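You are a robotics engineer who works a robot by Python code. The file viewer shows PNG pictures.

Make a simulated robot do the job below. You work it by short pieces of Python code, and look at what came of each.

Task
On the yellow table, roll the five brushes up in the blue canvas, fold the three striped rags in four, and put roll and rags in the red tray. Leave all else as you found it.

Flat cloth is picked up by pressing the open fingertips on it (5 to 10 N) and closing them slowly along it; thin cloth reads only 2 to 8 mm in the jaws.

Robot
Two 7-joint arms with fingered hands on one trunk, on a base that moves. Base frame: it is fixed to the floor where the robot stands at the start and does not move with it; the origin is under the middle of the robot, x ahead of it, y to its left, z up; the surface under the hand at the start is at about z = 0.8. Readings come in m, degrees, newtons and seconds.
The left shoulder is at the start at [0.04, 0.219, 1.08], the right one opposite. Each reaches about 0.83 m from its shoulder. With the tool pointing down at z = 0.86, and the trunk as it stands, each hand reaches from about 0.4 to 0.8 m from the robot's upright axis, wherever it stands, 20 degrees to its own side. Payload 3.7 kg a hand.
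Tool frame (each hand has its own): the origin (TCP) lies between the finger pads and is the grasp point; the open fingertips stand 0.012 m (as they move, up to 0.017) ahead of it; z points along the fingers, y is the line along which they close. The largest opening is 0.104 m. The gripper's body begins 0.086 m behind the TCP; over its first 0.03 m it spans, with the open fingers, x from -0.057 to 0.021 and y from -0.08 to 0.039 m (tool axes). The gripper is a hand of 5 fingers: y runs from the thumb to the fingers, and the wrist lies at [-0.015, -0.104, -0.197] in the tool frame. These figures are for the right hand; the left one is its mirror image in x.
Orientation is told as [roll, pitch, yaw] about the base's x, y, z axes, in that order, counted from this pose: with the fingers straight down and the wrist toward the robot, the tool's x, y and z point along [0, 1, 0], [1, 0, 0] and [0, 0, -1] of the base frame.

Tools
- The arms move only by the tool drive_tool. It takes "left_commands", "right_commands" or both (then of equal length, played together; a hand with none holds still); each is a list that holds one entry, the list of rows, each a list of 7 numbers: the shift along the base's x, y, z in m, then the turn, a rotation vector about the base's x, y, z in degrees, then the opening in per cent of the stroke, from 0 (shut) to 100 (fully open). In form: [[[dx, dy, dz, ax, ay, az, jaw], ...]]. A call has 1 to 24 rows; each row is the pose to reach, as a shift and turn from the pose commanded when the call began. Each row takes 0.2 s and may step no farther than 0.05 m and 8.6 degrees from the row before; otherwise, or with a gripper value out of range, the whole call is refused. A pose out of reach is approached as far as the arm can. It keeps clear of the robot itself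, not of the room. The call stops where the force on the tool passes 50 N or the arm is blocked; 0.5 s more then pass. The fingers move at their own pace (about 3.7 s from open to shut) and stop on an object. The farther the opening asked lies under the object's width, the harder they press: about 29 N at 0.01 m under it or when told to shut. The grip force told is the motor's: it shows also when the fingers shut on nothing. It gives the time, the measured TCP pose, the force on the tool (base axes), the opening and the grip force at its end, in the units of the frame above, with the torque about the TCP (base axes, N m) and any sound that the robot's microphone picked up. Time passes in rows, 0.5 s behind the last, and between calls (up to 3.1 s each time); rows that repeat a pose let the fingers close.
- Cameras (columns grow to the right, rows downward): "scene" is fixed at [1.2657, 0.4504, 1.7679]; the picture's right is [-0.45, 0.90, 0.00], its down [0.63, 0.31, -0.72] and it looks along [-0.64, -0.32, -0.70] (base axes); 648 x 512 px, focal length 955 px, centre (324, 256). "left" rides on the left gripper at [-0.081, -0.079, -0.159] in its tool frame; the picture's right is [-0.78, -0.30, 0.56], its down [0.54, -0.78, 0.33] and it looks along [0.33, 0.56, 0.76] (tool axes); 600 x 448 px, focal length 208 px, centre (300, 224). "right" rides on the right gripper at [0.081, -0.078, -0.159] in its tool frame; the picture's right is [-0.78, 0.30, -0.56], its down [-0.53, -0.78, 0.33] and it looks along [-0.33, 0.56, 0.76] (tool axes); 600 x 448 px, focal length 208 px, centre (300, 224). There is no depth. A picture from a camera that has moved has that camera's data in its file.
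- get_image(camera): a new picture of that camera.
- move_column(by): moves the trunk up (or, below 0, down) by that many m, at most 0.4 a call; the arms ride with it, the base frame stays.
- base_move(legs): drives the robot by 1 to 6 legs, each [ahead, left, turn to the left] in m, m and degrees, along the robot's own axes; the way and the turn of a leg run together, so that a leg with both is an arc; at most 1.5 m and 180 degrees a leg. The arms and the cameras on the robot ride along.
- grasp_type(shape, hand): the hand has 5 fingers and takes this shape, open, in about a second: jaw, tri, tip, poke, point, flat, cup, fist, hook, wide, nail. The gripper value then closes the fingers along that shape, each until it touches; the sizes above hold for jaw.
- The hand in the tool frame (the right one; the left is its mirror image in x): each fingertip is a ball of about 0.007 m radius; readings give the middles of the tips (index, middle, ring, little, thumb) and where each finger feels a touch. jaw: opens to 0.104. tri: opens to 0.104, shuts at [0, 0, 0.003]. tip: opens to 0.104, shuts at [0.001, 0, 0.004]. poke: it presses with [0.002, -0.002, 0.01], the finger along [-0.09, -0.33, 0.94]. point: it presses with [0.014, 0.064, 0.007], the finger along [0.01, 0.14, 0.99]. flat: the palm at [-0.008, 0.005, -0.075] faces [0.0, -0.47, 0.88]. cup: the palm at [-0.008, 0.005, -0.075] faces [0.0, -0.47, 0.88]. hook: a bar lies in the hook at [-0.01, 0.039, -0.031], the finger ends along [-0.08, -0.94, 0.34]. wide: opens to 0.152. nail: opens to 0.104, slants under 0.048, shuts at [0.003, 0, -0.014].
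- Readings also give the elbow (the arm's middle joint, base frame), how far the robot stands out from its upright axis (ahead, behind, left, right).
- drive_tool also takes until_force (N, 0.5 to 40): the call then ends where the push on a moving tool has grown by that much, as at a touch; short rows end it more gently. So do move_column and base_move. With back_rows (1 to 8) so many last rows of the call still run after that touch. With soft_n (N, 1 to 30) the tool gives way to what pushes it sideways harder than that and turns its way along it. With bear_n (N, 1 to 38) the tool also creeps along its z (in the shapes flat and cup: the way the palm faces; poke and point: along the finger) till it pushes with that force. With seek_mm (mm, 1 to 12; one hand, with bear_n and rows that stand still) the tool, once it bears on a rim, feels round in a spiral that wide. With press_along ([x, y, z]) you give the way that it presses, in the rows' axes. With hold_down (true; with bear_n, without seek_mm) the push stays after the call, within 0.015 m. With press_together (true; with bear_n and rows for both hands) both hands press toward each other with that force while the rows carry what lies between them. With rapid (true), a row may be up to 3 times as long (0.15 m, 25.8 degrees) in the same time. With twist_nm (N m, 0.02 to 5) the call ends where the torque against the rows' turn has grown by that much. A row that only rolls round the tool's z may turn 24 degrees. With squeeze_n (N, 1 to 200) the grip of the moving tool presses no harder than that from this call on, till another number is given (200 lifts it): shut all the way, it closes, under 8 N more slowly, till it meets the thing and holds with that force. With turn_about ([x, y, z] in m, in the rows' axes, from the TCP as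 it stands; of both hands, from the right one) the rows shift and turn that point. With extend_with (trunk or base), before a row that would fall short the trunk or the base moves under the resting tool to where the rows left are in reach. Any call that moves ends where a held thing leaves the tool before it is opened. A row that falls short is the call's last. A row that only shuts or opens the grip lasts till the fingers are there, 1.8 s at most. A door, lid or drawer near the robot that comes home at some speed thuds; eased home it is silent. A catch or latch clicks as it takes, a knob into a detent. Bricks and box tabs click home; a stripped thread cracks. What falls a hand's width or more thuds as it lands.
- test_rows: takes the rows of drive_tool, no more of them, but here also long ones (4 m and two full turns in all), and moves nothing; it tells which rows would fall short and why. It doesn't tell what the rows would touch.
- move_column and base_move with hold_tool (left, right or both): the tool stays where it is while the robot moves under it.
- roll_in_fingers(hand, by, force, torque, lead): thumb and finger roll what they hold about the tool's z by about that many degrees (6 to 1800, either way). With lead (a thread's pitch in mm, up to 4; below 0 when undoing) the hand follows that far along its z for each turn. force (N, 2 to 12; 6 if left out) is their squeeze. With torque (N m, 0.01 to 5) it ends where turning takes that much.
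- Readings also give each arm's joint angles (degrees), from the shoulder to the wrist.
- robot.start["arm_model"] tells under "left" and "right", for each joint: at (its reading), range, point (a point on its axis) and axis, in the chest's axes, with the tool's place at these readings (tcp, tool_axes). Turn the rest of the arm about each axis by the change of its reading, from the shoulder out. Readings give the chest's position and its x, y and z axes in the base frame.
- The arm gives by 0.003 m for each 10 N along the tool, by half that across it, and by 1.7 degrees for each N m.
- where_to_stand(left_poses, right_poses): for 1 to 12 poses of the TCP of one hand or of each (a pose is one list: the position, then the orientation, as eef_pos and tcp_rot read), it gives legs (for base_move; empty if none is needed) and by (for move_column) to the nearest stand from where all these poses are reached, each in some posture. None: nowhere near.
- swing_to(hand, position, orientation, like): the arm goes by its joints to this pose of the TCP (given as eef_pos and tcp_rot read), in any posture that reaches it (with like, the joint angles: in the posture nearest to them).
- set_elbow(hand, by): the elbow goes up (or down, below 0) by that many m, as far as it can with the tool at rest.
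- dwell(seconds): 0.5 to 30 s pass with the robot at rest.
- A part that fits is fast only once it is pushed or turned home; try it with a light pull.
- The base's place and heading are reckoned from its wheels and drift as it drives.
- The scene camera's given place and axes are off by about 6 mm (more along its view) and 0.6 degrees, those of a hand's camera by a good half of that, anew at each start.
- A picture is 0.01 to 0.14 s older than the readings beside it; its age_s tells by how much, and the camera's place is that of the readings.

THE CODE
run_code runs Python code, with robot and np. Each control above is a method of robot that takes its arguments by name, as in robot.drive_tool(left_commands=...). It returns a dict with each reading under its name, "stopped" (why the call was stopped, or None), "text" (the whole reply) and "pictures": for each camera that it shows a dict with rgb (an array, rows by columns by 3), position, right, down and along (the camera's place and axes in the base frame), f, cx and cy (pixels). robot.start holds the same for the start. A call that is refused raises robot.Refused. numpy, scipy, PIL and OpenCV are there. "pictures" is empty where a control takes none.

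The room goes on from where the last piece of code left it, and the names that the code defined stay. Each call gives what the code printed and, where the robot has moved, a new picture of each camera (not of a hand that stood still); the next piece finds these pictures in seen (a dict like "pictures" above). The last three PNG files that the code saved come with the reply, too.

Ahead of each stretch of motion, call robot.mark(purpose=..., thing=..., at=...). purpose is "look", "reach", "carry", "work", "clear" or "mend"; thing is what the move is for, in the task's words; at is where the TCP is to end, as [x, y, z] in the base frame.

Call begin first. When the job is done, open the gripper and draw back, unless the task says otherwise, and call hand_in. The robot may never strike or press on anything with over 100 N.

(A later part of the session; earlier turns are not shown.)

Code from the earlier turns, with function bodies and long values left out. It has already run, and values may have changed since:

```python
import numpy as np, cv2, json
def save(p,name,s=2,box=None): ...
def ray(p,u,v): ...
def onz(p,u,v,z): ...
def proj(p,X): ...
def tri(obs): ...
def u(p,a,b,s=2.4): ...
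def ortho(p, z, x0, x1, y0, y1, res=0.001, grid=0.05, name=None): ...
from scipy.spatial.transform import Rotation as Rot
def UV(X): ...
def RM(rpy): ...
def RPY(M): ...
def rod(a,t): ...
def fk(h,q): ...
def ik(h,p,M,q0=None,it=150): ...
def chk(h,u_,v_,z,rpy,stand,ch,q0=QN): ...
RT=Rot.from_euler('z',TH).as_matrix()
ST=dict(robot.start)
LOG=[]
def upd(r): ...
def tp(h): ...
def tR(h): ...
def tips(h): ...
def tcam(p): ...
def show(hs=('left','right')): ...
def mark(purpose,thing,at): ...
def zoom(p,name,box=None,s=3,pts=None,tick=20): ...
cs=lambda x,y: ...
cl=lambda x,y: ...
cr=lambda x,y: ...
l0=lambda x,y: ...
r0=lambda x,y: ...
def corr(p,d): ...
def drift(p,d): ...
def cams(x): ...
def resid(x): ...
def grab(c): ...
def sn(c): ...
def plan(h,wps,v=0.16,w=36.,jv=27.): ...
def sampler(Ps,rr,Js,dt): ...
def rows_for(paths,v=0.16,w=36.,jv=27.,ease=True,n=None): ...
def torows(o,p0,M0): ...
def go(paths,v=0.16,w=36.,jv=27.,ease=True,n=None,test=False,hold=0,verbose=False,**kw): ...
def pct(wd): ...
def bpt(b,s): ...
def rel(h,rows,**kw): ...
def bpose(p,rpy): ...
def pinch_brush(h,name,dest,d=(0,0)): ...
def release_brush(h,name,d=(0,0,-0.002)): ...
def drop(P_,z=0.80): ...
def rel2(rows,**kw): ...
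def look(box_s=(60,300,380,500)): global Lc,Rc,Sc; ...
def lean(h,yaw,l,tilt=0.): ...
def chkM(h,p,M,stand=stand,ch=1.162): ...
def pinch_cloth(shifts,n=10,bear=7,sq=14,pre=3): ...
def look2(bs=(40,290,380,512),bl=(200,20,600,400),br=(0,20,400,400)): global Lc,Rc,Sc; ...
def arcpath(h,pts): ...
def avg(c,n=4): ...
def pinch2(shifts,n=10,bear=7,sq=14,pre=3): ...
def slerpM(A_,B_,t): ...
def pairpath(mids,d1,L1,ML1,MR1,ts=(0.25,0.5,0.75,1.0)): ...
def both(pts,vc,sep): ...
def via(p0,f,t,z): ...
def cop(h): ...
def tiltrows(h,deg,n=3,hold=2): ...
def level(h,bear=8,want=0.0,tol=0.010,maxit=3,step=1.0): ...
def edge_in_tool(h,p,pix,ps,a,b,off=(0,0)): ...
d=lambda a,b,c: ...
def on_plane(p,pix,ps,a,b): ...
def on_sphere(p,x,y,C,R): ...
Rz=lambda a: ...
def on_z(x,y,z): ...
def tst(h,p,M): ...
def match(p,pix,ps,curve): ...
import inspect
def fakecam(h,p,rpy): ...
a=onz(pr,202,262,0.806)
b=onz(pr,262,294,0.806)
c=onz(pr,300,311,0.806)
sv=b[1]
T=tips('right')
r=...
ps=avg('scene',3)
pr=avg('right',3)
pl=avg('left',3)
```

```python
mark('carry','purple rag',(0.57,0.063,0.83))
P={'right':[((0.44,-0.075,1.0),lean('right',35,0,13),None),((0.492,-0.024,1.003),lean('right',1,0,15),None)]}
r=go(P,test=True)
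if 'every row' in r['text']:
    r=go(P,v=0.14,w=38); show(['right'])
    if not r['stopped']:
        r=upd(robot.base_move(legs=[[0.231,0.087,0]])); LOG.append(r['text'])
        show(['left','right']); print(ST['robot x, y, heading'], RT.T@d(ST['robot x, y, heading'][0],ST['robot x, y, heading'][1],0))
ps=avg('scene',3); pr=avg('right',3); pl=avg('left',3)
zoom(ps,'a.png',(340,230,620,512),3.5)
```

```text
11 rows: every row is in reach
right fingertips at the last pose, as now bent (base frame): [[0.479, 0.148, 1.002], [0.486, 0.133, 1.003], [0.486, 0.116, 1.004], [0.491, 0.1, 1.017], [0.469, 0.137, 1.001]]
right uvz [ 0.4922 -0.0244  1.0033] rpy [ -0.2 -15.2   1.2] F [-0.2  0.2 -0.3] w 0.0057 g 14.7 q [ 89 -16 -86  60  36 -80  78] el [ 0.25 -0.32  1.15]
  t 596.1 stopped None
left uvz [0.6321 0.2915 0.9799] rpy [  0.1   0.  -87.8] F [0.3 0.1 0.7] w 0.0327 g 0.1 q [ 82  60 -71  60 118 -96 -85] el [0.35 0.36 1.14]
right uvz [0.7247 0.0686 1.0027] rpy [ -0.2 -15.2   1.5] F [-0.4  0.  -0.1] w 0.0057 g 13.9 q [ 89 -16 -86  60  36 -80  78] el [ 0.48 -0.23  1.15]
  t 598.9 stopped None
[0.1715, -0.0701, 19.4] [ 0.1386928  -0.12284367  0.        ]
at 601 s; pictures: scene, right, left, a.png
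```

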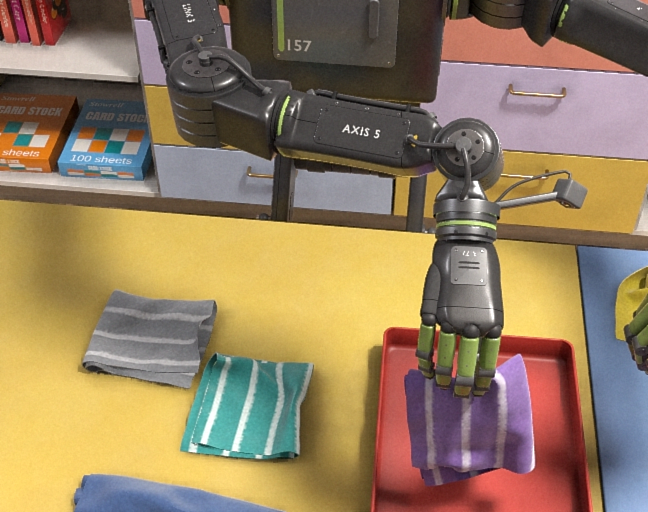

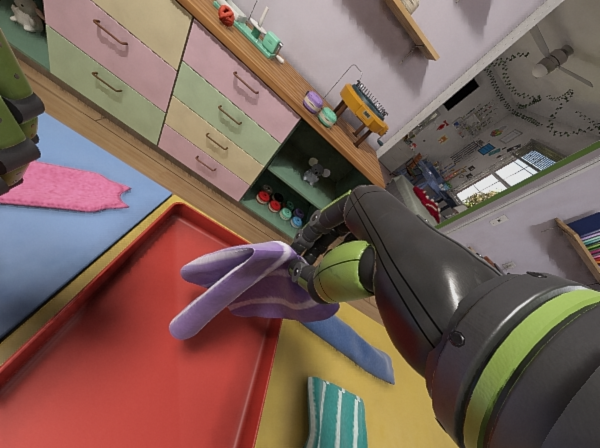

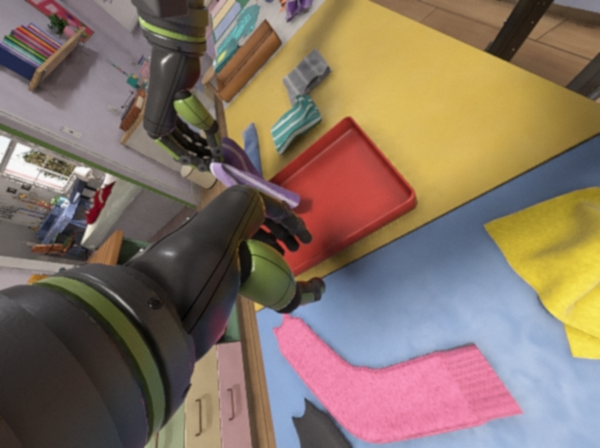

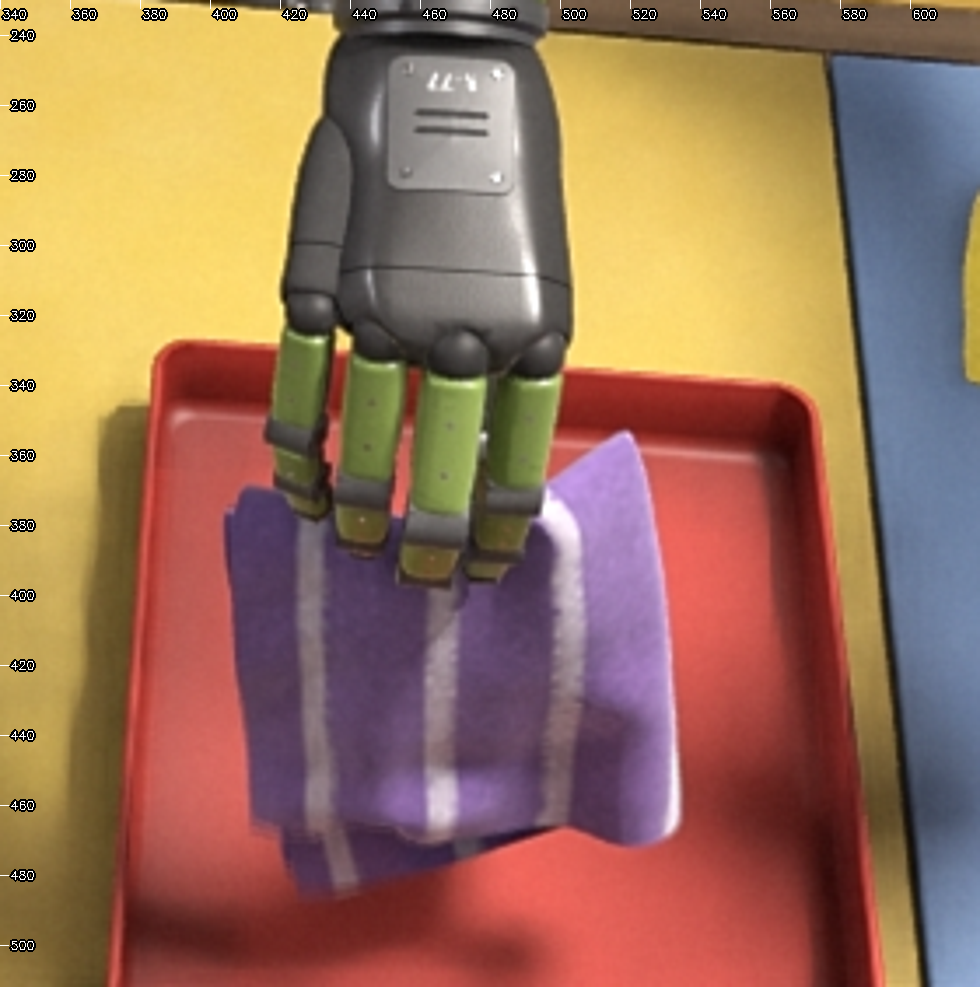

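```python
st=(0.1387,-0.1228)
T=tips('right')
zoom(ps,'a.png',(390,310,550,500),5,pts=T,tick=10)
print(tri([(ps,426,486),(pr,231,314)]), tri([(ps,532,468),(pr,182,272)]), tri([(ps,519,353),(pr,252,246)]), tri([(ps,409,371),(pr,338,312)]))
zoom(pr,'b.png',(150,180,400,360),4,tick=10)
# tray corners from the hand cameras
print('far-left',onz(pr,176,203,0.833),' near-right',onz(pl,349,117,0.833),' near-left',onz(pl,417,199,0.833))
ortho(pr,0.833,0.55,0.90,-0.10,0.30,res=0.0005,grid=0.02,name='c.png')
```

```text
(array([0.73  , 0.0487, 0.8138]), array([0.0022, 0.0022])) (array([0.728 , 0.1513, 0.8715]), array([0.0068, 0.0068])) (array([0.6955, 0.1216, 1.0222]), array([0.0021, 0.0021])) (array([0.7062, 0.0114, 0.9936]), array([0.0048, 0.0048]))
far-left [0.8382353  0.21195781 0.833     ]  near-right [ 0.50759778 -0.02371595  0.833     ]  near-left [0.50256188 0.2181451  0.833     ]
at 601 s; pictures: a.png, b.png, c.png
```

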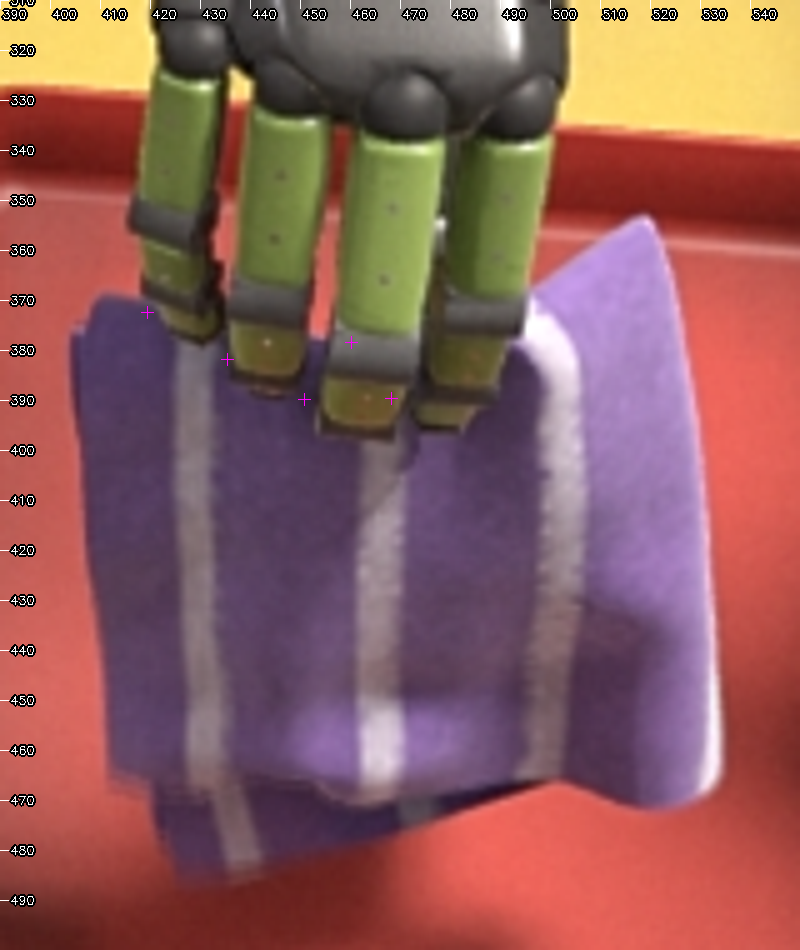

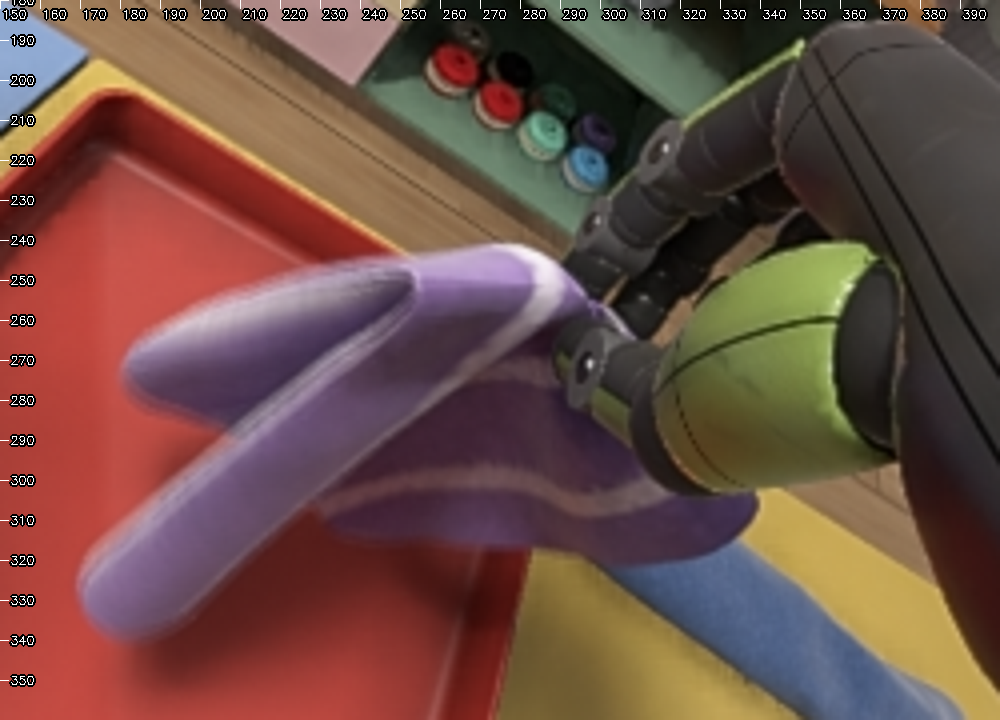

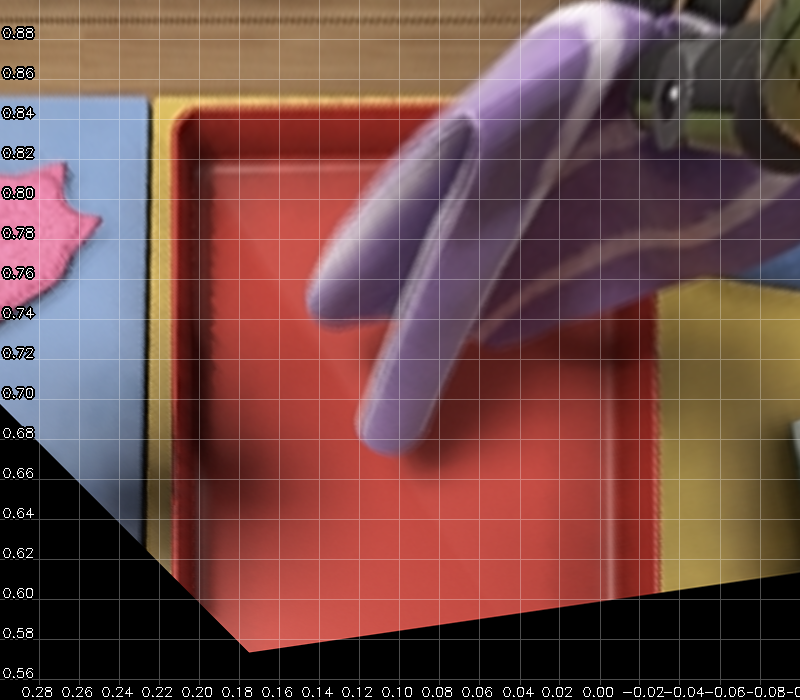

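```python
vv=0.054
pts=[(0.745,0.985,20),(0.748,0.966,24),(0.712,0.946,25),(0.667,0.915,25),(0.625,0.876,25),(0.592,0.846,25),(0.572,0.831,25)]
P={'right':[((u_,vv+(0.004 if i==0 else 0),z_),lean('right',1,0,t_),None) for i,(u_,z_,t_) in enumerate(pts)]}
r=go(P,v=0.10,test=True)
if 'every row' in r['text']:
    mark('carry','purple rag',(0.572,vv,0.831))
    r=go(P,v=0.10,hold=1); show(['right'])
ps=avg('scene',3); pr=avg('right',3); pl=avg('left',3)
zoom(ps,'a.png',(340,230,620,512),3.5)
zoom(pr,'b.png',(120,100,420,400),3.2)
zoom(pl,'c.png',(240,60,440,260),4.5)
```

```text
15 rows: every row is in reach
right fingertips at the last pose, as now bent (base frame): [[0.529, 0.248, 0.832], [0.536, 0.232, 0.833], [0.536, 0.215, 0.833], [0.538, 0.199, 0.845], [0.518, 0.237, 0.828]]
right uvz [0.5715 0.0541 0.831 ] rpy [  0.  -24.9   1.2] F [-0.1  0.1  0.3] w 0.0057 g 14.1 q [ 50 -11 -92  87 -11 -98  90] el [ 0.42 -0.26  0.96]
  t 604.7 stopped None
at 605 s; pictures: scene, right, a.png, b.png, c.png
```

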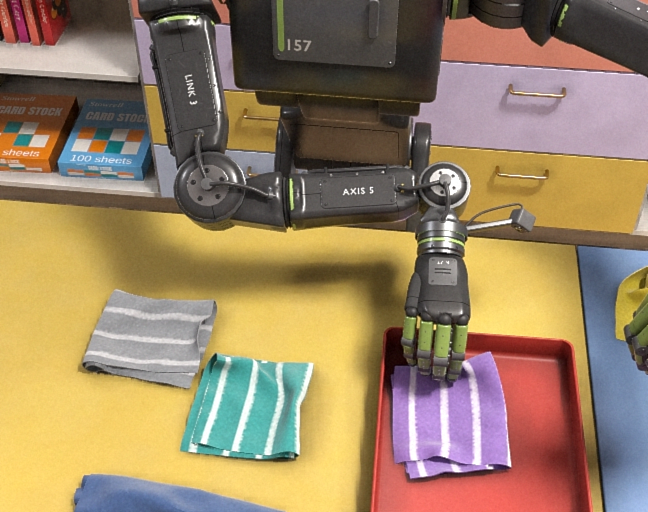

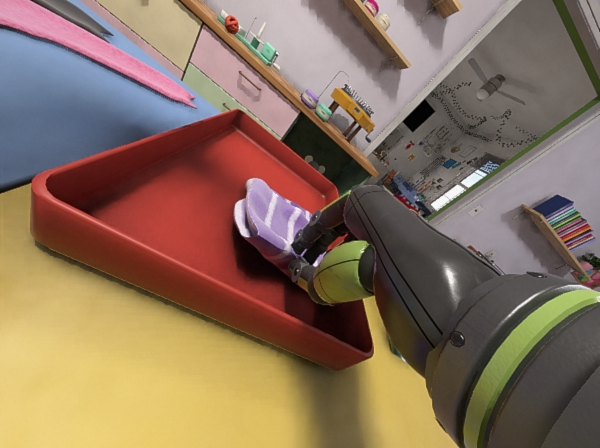

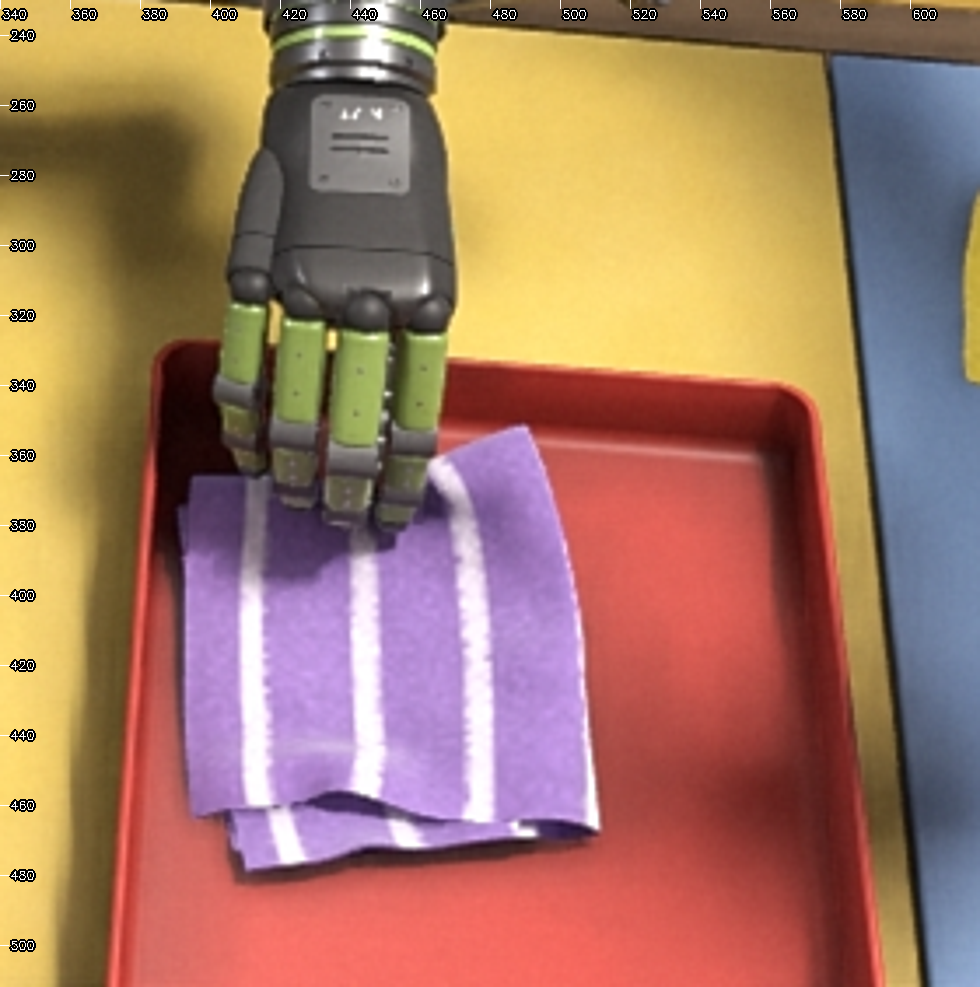

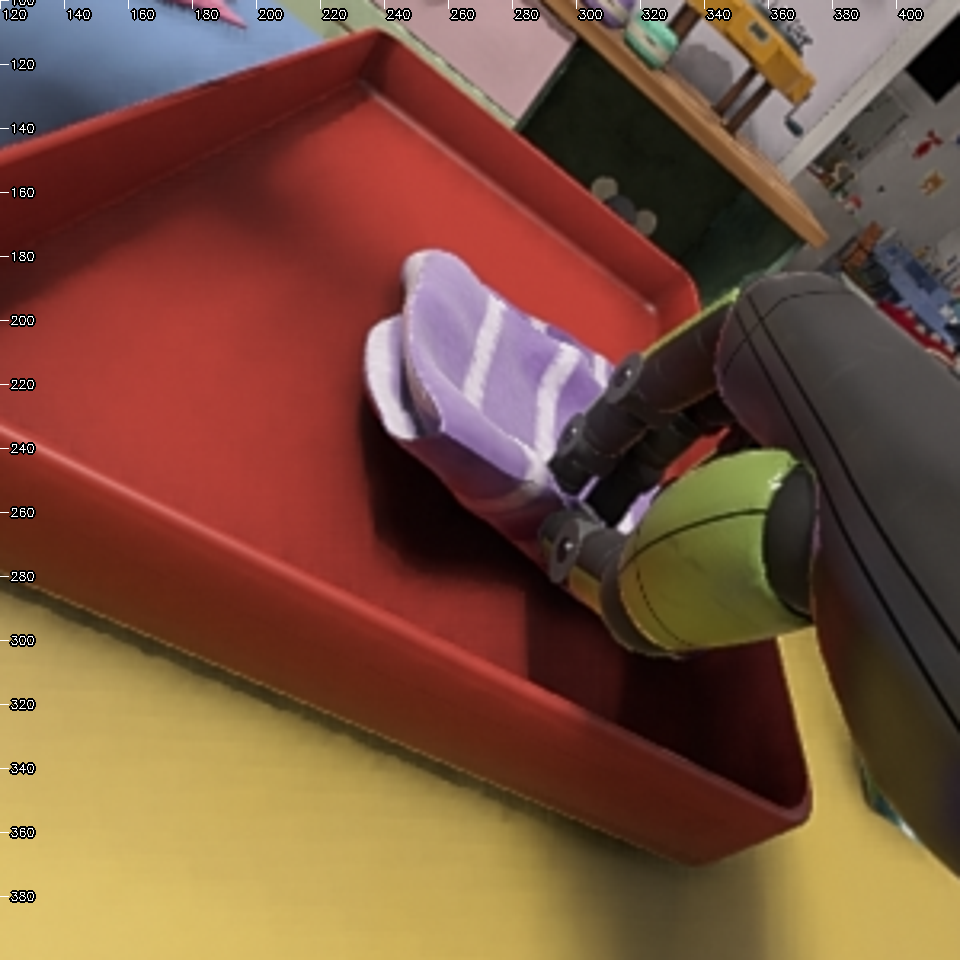

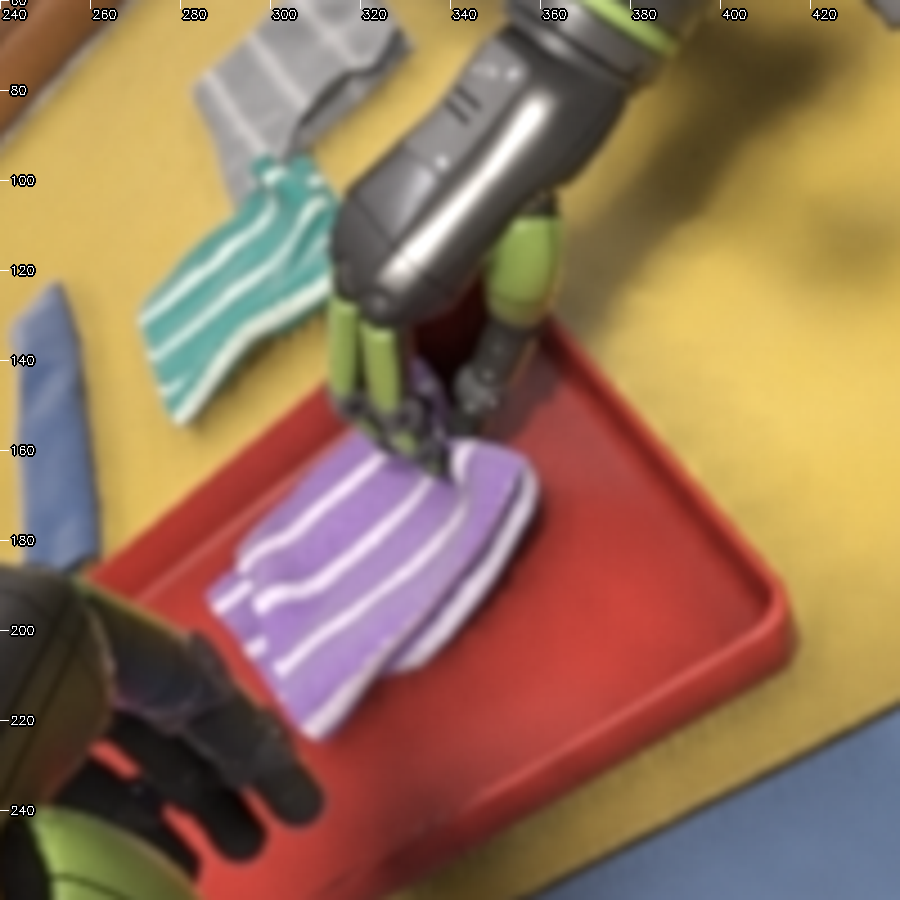

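```python
pl=avg('left',5); pr=avg('right',5); ps=avg('scene',4)
print('top corner',tri([(pl,311,223),(pr,252,180),(ps,510,467)]))
print('low corner',tri([(pl,329,207.5),(pr,238,201)]))
print('spine corner',tri([(pl,356,164),(pr,253,236),(ps,490,353)]))
print('low far right',tri([(pl,286,193),(ps,410,478)]))
print('top far right',tri([(pl,293,186),(ps,395,462)]))
zoom(pl,'a.png',(275,145,375,235),10,tick=10)
zoom(pr,'b.png',(220,165,320,275),9,tick=10)
zoom(ps,'c.png',(385,420,525,490),8,tick=10)
```

```text
top corner (array([0.6854, 0.1352, 0.8091]), array([0.0037, 0.009 , 0.0082]))
low corner (array([0.6341, 0.1268, 0.8064]), array([0., 0.]))
spine corner (array([0.5473, 0.1105, 0.848 ]), array([0.0018, 0.0031, 0.0045]))
low far right (array([0.7161, 0.0263, 0.8096]), array([0.0023, 0.0023]))
top far right (array([0.6944, 0.0097, 0.802 ]), array([0.0011, 0.0011]))
at 605 s; pictures: a.png, b.png, c.png
```

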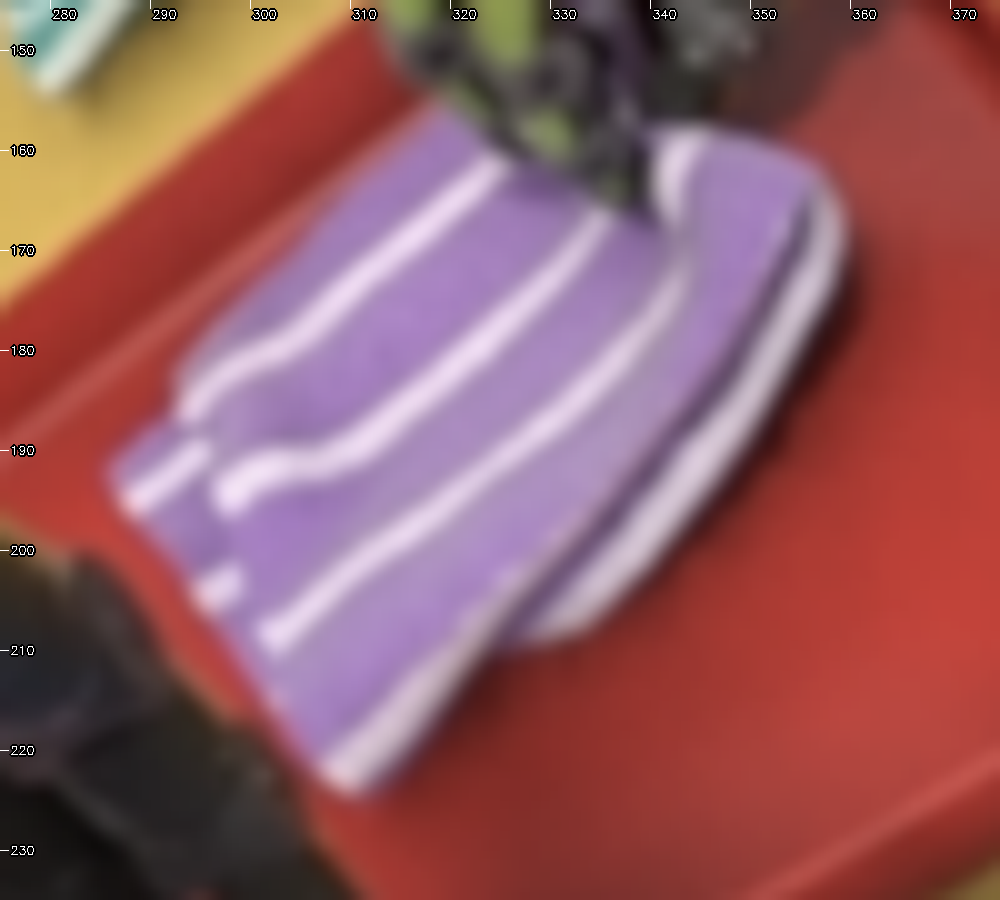

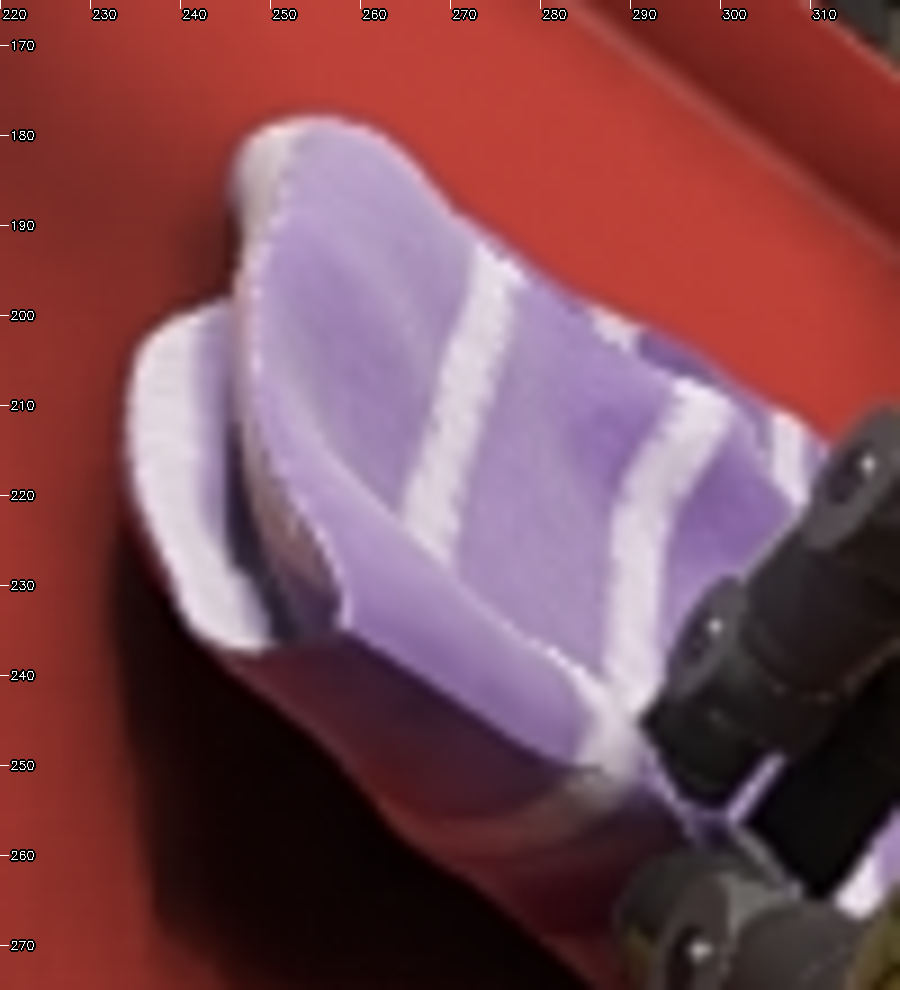

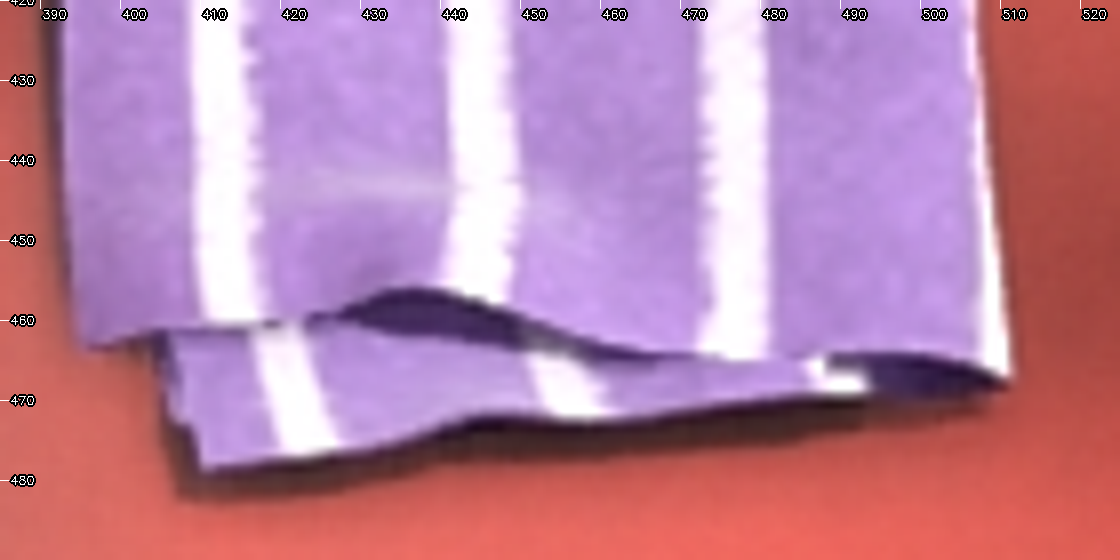

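```python
pts=[(0.590,0.858,25),(0.635,0.910,28),(0.705,0.955,32),(0.785,0.972,35)]
P={'right':[((u_,vv,z_),lean('right',1,0,t_),None) for u_,z_,t_ in pts]}
r=go(P,v=0.12,test=True)
if 'every row' in r['text']:
    mark('mend','purple rag: free the tucked corner',(0.785,vv,0.972))
    r=go(P,v=0.12,hold=2); show(['right'])
ps=avg('scene',3); pr=avg('right',3); pl=avg('left',3)
zoom(ps,'a.png',(340,300,620,512),3.5)
zoom(pr,'b.png',(120,180,400,400),3.5)
zoom(pl,'c.png',(150,110,350,270),5)
```

```text
13 rows: every row is in reach
right fingertips at the last pose, as now bent (base frame): [[0.73, 0.318, 0.975], [0.737, 0.303, 0.975], [0.737, 0.286, 0.975], [0.737, 0.269, 0.986], [0.721, 0.307, 0.968]]
right uvz [0.7852 0.0537 0.9716] rpy [ -0.1 -34.9   0.6] F [-0.1  0.4  0.3] w 0.0057 g 13.9 q [ 75 -16 -84  56   1 -72  84] el [ 0.47 -0.24  1.08]
  t 608.0 stopped None
at 609 s; pictures: scene, right, a.png, b.png, c.png
```

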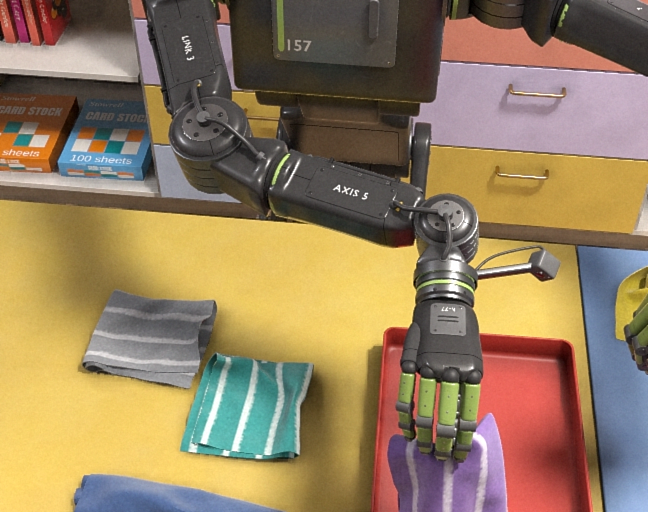

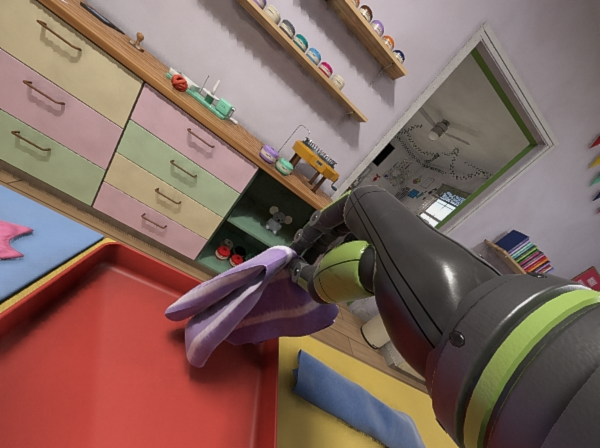

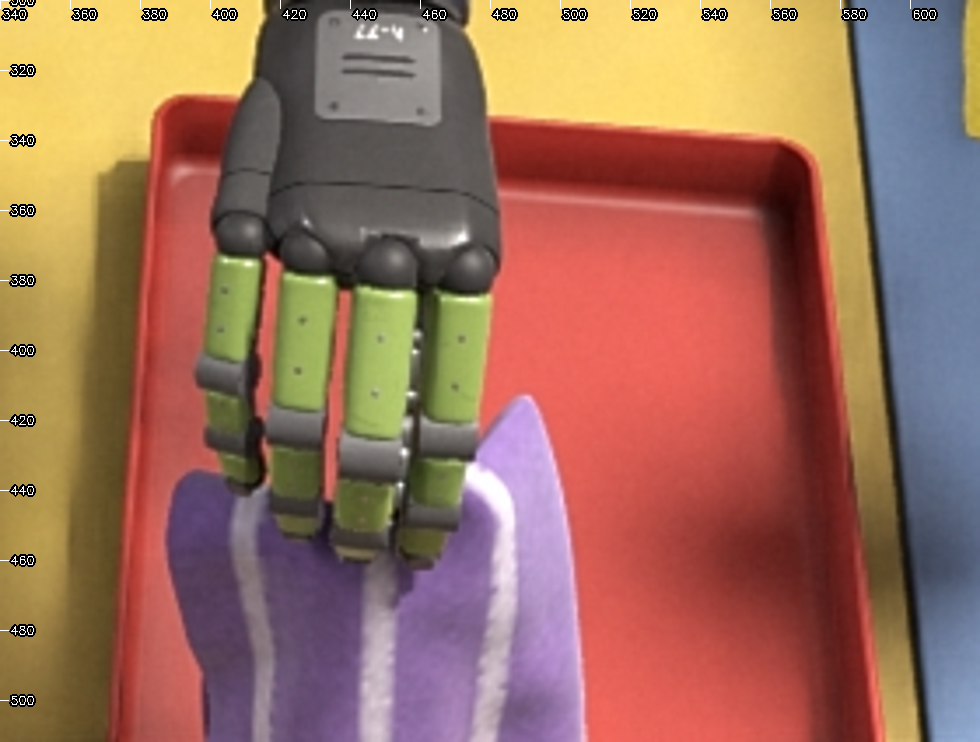

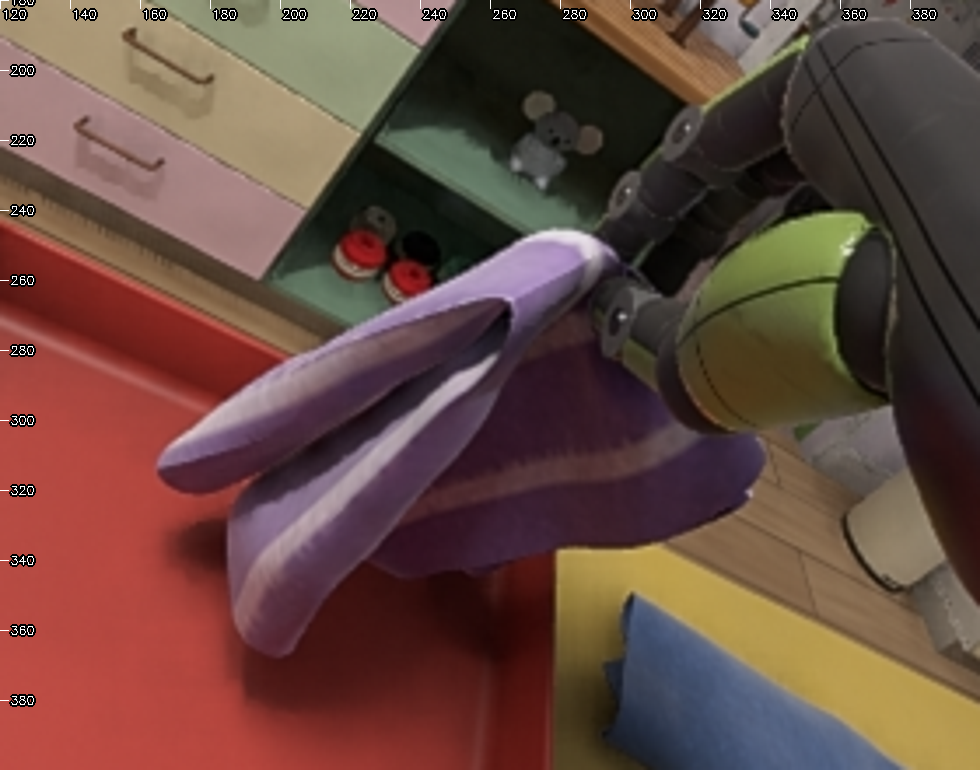

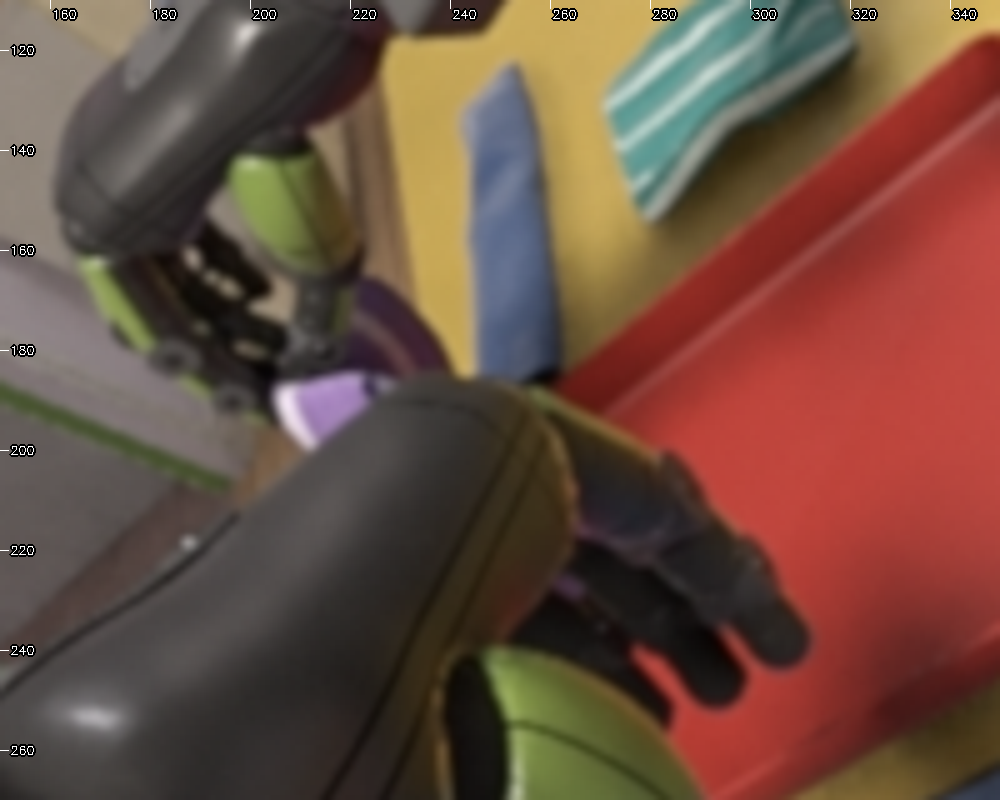

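```python
S,_=tri([(pr,265,266),(ps,490,413)]); print('spine corner',S,_)
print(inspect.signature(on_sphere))
for nm,q in [('front end',(167,314)),('back end',(198,366)),('bulge',(186,335)),('back far',(236,344)),('inner far',(255,343))]:
    o=np.array(pr['position']); dd=ray(pr,*q); 
    if isinstance(dd,tuple): dd=dd[-1]
    dd=np.array(dd)/np.linalg.norm(dd)
    out=[]
    for z in (0.86,0.84,0.82,0.803):
        X=onz(pr,*q,z); out.append((np.round(X,3).tolist(),round(float(np.linalg.norm(X-S)),3)))
    print(nm,out)
print(pr['position'])
zoom(pr,'b.png',(150,250,290,390),7,tick=10)
```

```text
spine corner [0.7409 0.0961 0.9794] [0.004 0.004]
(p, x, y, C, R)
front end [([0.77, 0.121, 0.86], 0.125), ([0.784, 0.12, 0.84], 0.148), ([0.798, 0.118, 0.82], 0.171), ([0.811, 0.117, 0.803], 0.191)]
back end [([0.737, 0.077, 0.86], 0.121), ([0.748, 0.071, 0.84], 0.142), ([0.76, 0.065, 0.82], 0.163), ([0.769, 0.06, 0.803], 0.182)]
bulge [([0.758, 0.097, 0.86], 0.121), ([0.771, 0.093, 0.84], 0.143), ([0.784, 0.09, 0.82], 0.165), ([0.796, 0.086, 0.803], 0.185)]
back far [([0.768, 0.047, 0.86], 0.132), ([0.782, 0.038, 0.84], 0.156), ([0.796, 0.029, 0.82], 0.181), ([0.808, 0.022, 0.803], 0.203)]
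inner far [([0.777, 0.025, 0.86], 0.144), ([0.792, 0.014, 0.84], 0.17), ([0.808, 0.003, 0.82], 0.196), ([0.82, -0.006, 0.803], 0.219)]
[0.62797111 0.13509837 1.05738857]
at 609 s; pictures: b.png
```

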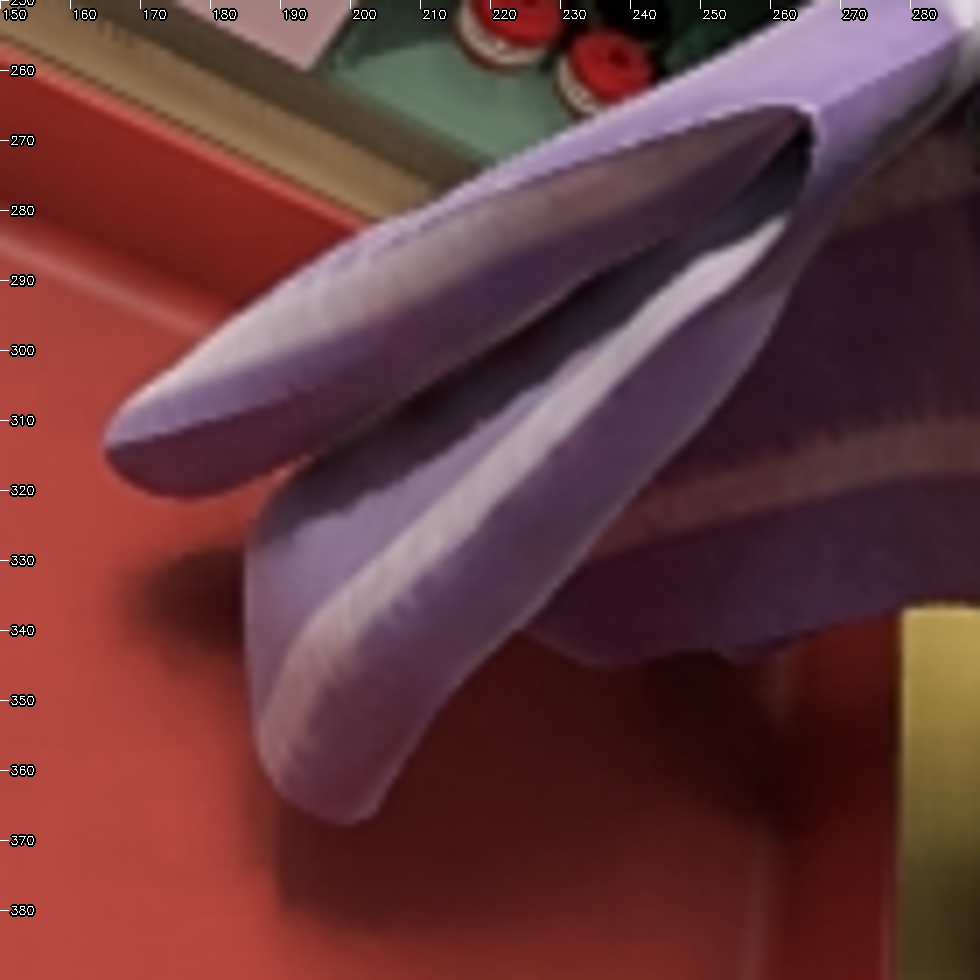

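```python
def RX(a): return Rot.from_euler('x',a,degrees=True).as_matrix()
back=[(0.70,0.995,22,1),(0.56,1.0,0,4),(0.465,0.985,-12,8),(0.455,0.962,-15,8)]
P1={'right':[((u_,vv,z_),lean('right',y_,0,t_),None) for u_,z_,t_,y_ in back]}
r=go(P1,v=0.16,test=True)
fw=[(0.51,0.947,-15,5),(0.56,0.930,-15,2),(0.605,0.903,-16,1),(0.642,0.870,-17,1),(0.664,0.845,-18,1),(0.674,0.831,-18,1)]
P2={'right':[((u_,vv,z_),lean('right',y_,0,t_),None) for u_,z_,t_,y_ in fw]}
r=go({'right':P1['right']+P2['right']+[((0.70,vv,0.835),lean('right',1,0,0),None)]},v=0.16,test=True)
print(robot.start['arm_model']['right'].keys() if hasattr(robot.start['arm_model']['right'],'keys') else robot.start['arm_model']['right'])
```

```text
12 rows: every row is in reach
right fingertips at the last pose, as now bent (base frame): [[0.416, 0.21, 0.957], [0.425, 0.195, 0.957], [0.428, 0.179, 0.961], [0.44, 0.167, 0.972], [0.408, 0.197, 0.963]]
23 rows: every row is in reach
right fingertips at the last pose, as now bent (base frame): [[0.649, 0.29, 0.833], [0.656, 0.275, 0.832], [0.657, 0.258, 0.835], [0.665, 0.244, 0.847], [0.639, 0.279, 0.834]]
dict_keys(['at', 'range', 'point', 'axis', 'slides', 'tcp', 'tool_axes'])
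at 609 s; pictures: scene
```

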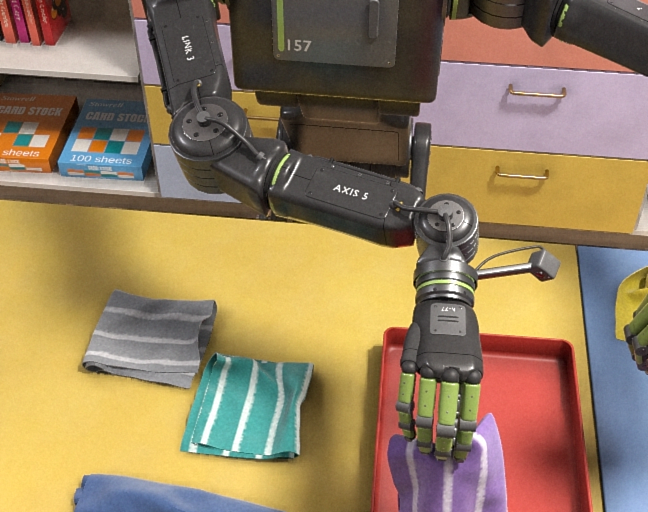

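```python
mark('mend','purple rag: lay it anew',(0.455,vv,0.962))
r=go(P1,v=0.16,hold=2); show(['right'])
ps=avg('scene',3); pr=avg('right',3); pl=avg('left',3)
zoom(ps,'a.png',(360,200,560,380),5)
zoom(pr,'b.png',(140,140,400,380),3.8)
zoom(pl,'c.png',(320,40,480,200),5.5)
```

```text
right uvz [0.4544 0.0541 0.9625] rpy [ 0.2 15.   8.1] F [0.1 0.4 0.1] w 0.0057 g 13.9 q [ 94 -12 -89  97  72 -94 101] el [ 0.49 -0.25  1.18]
  t 611.5 stopped None
at 613 s; pictures: scene, right, a.png, b.png, c.png
```

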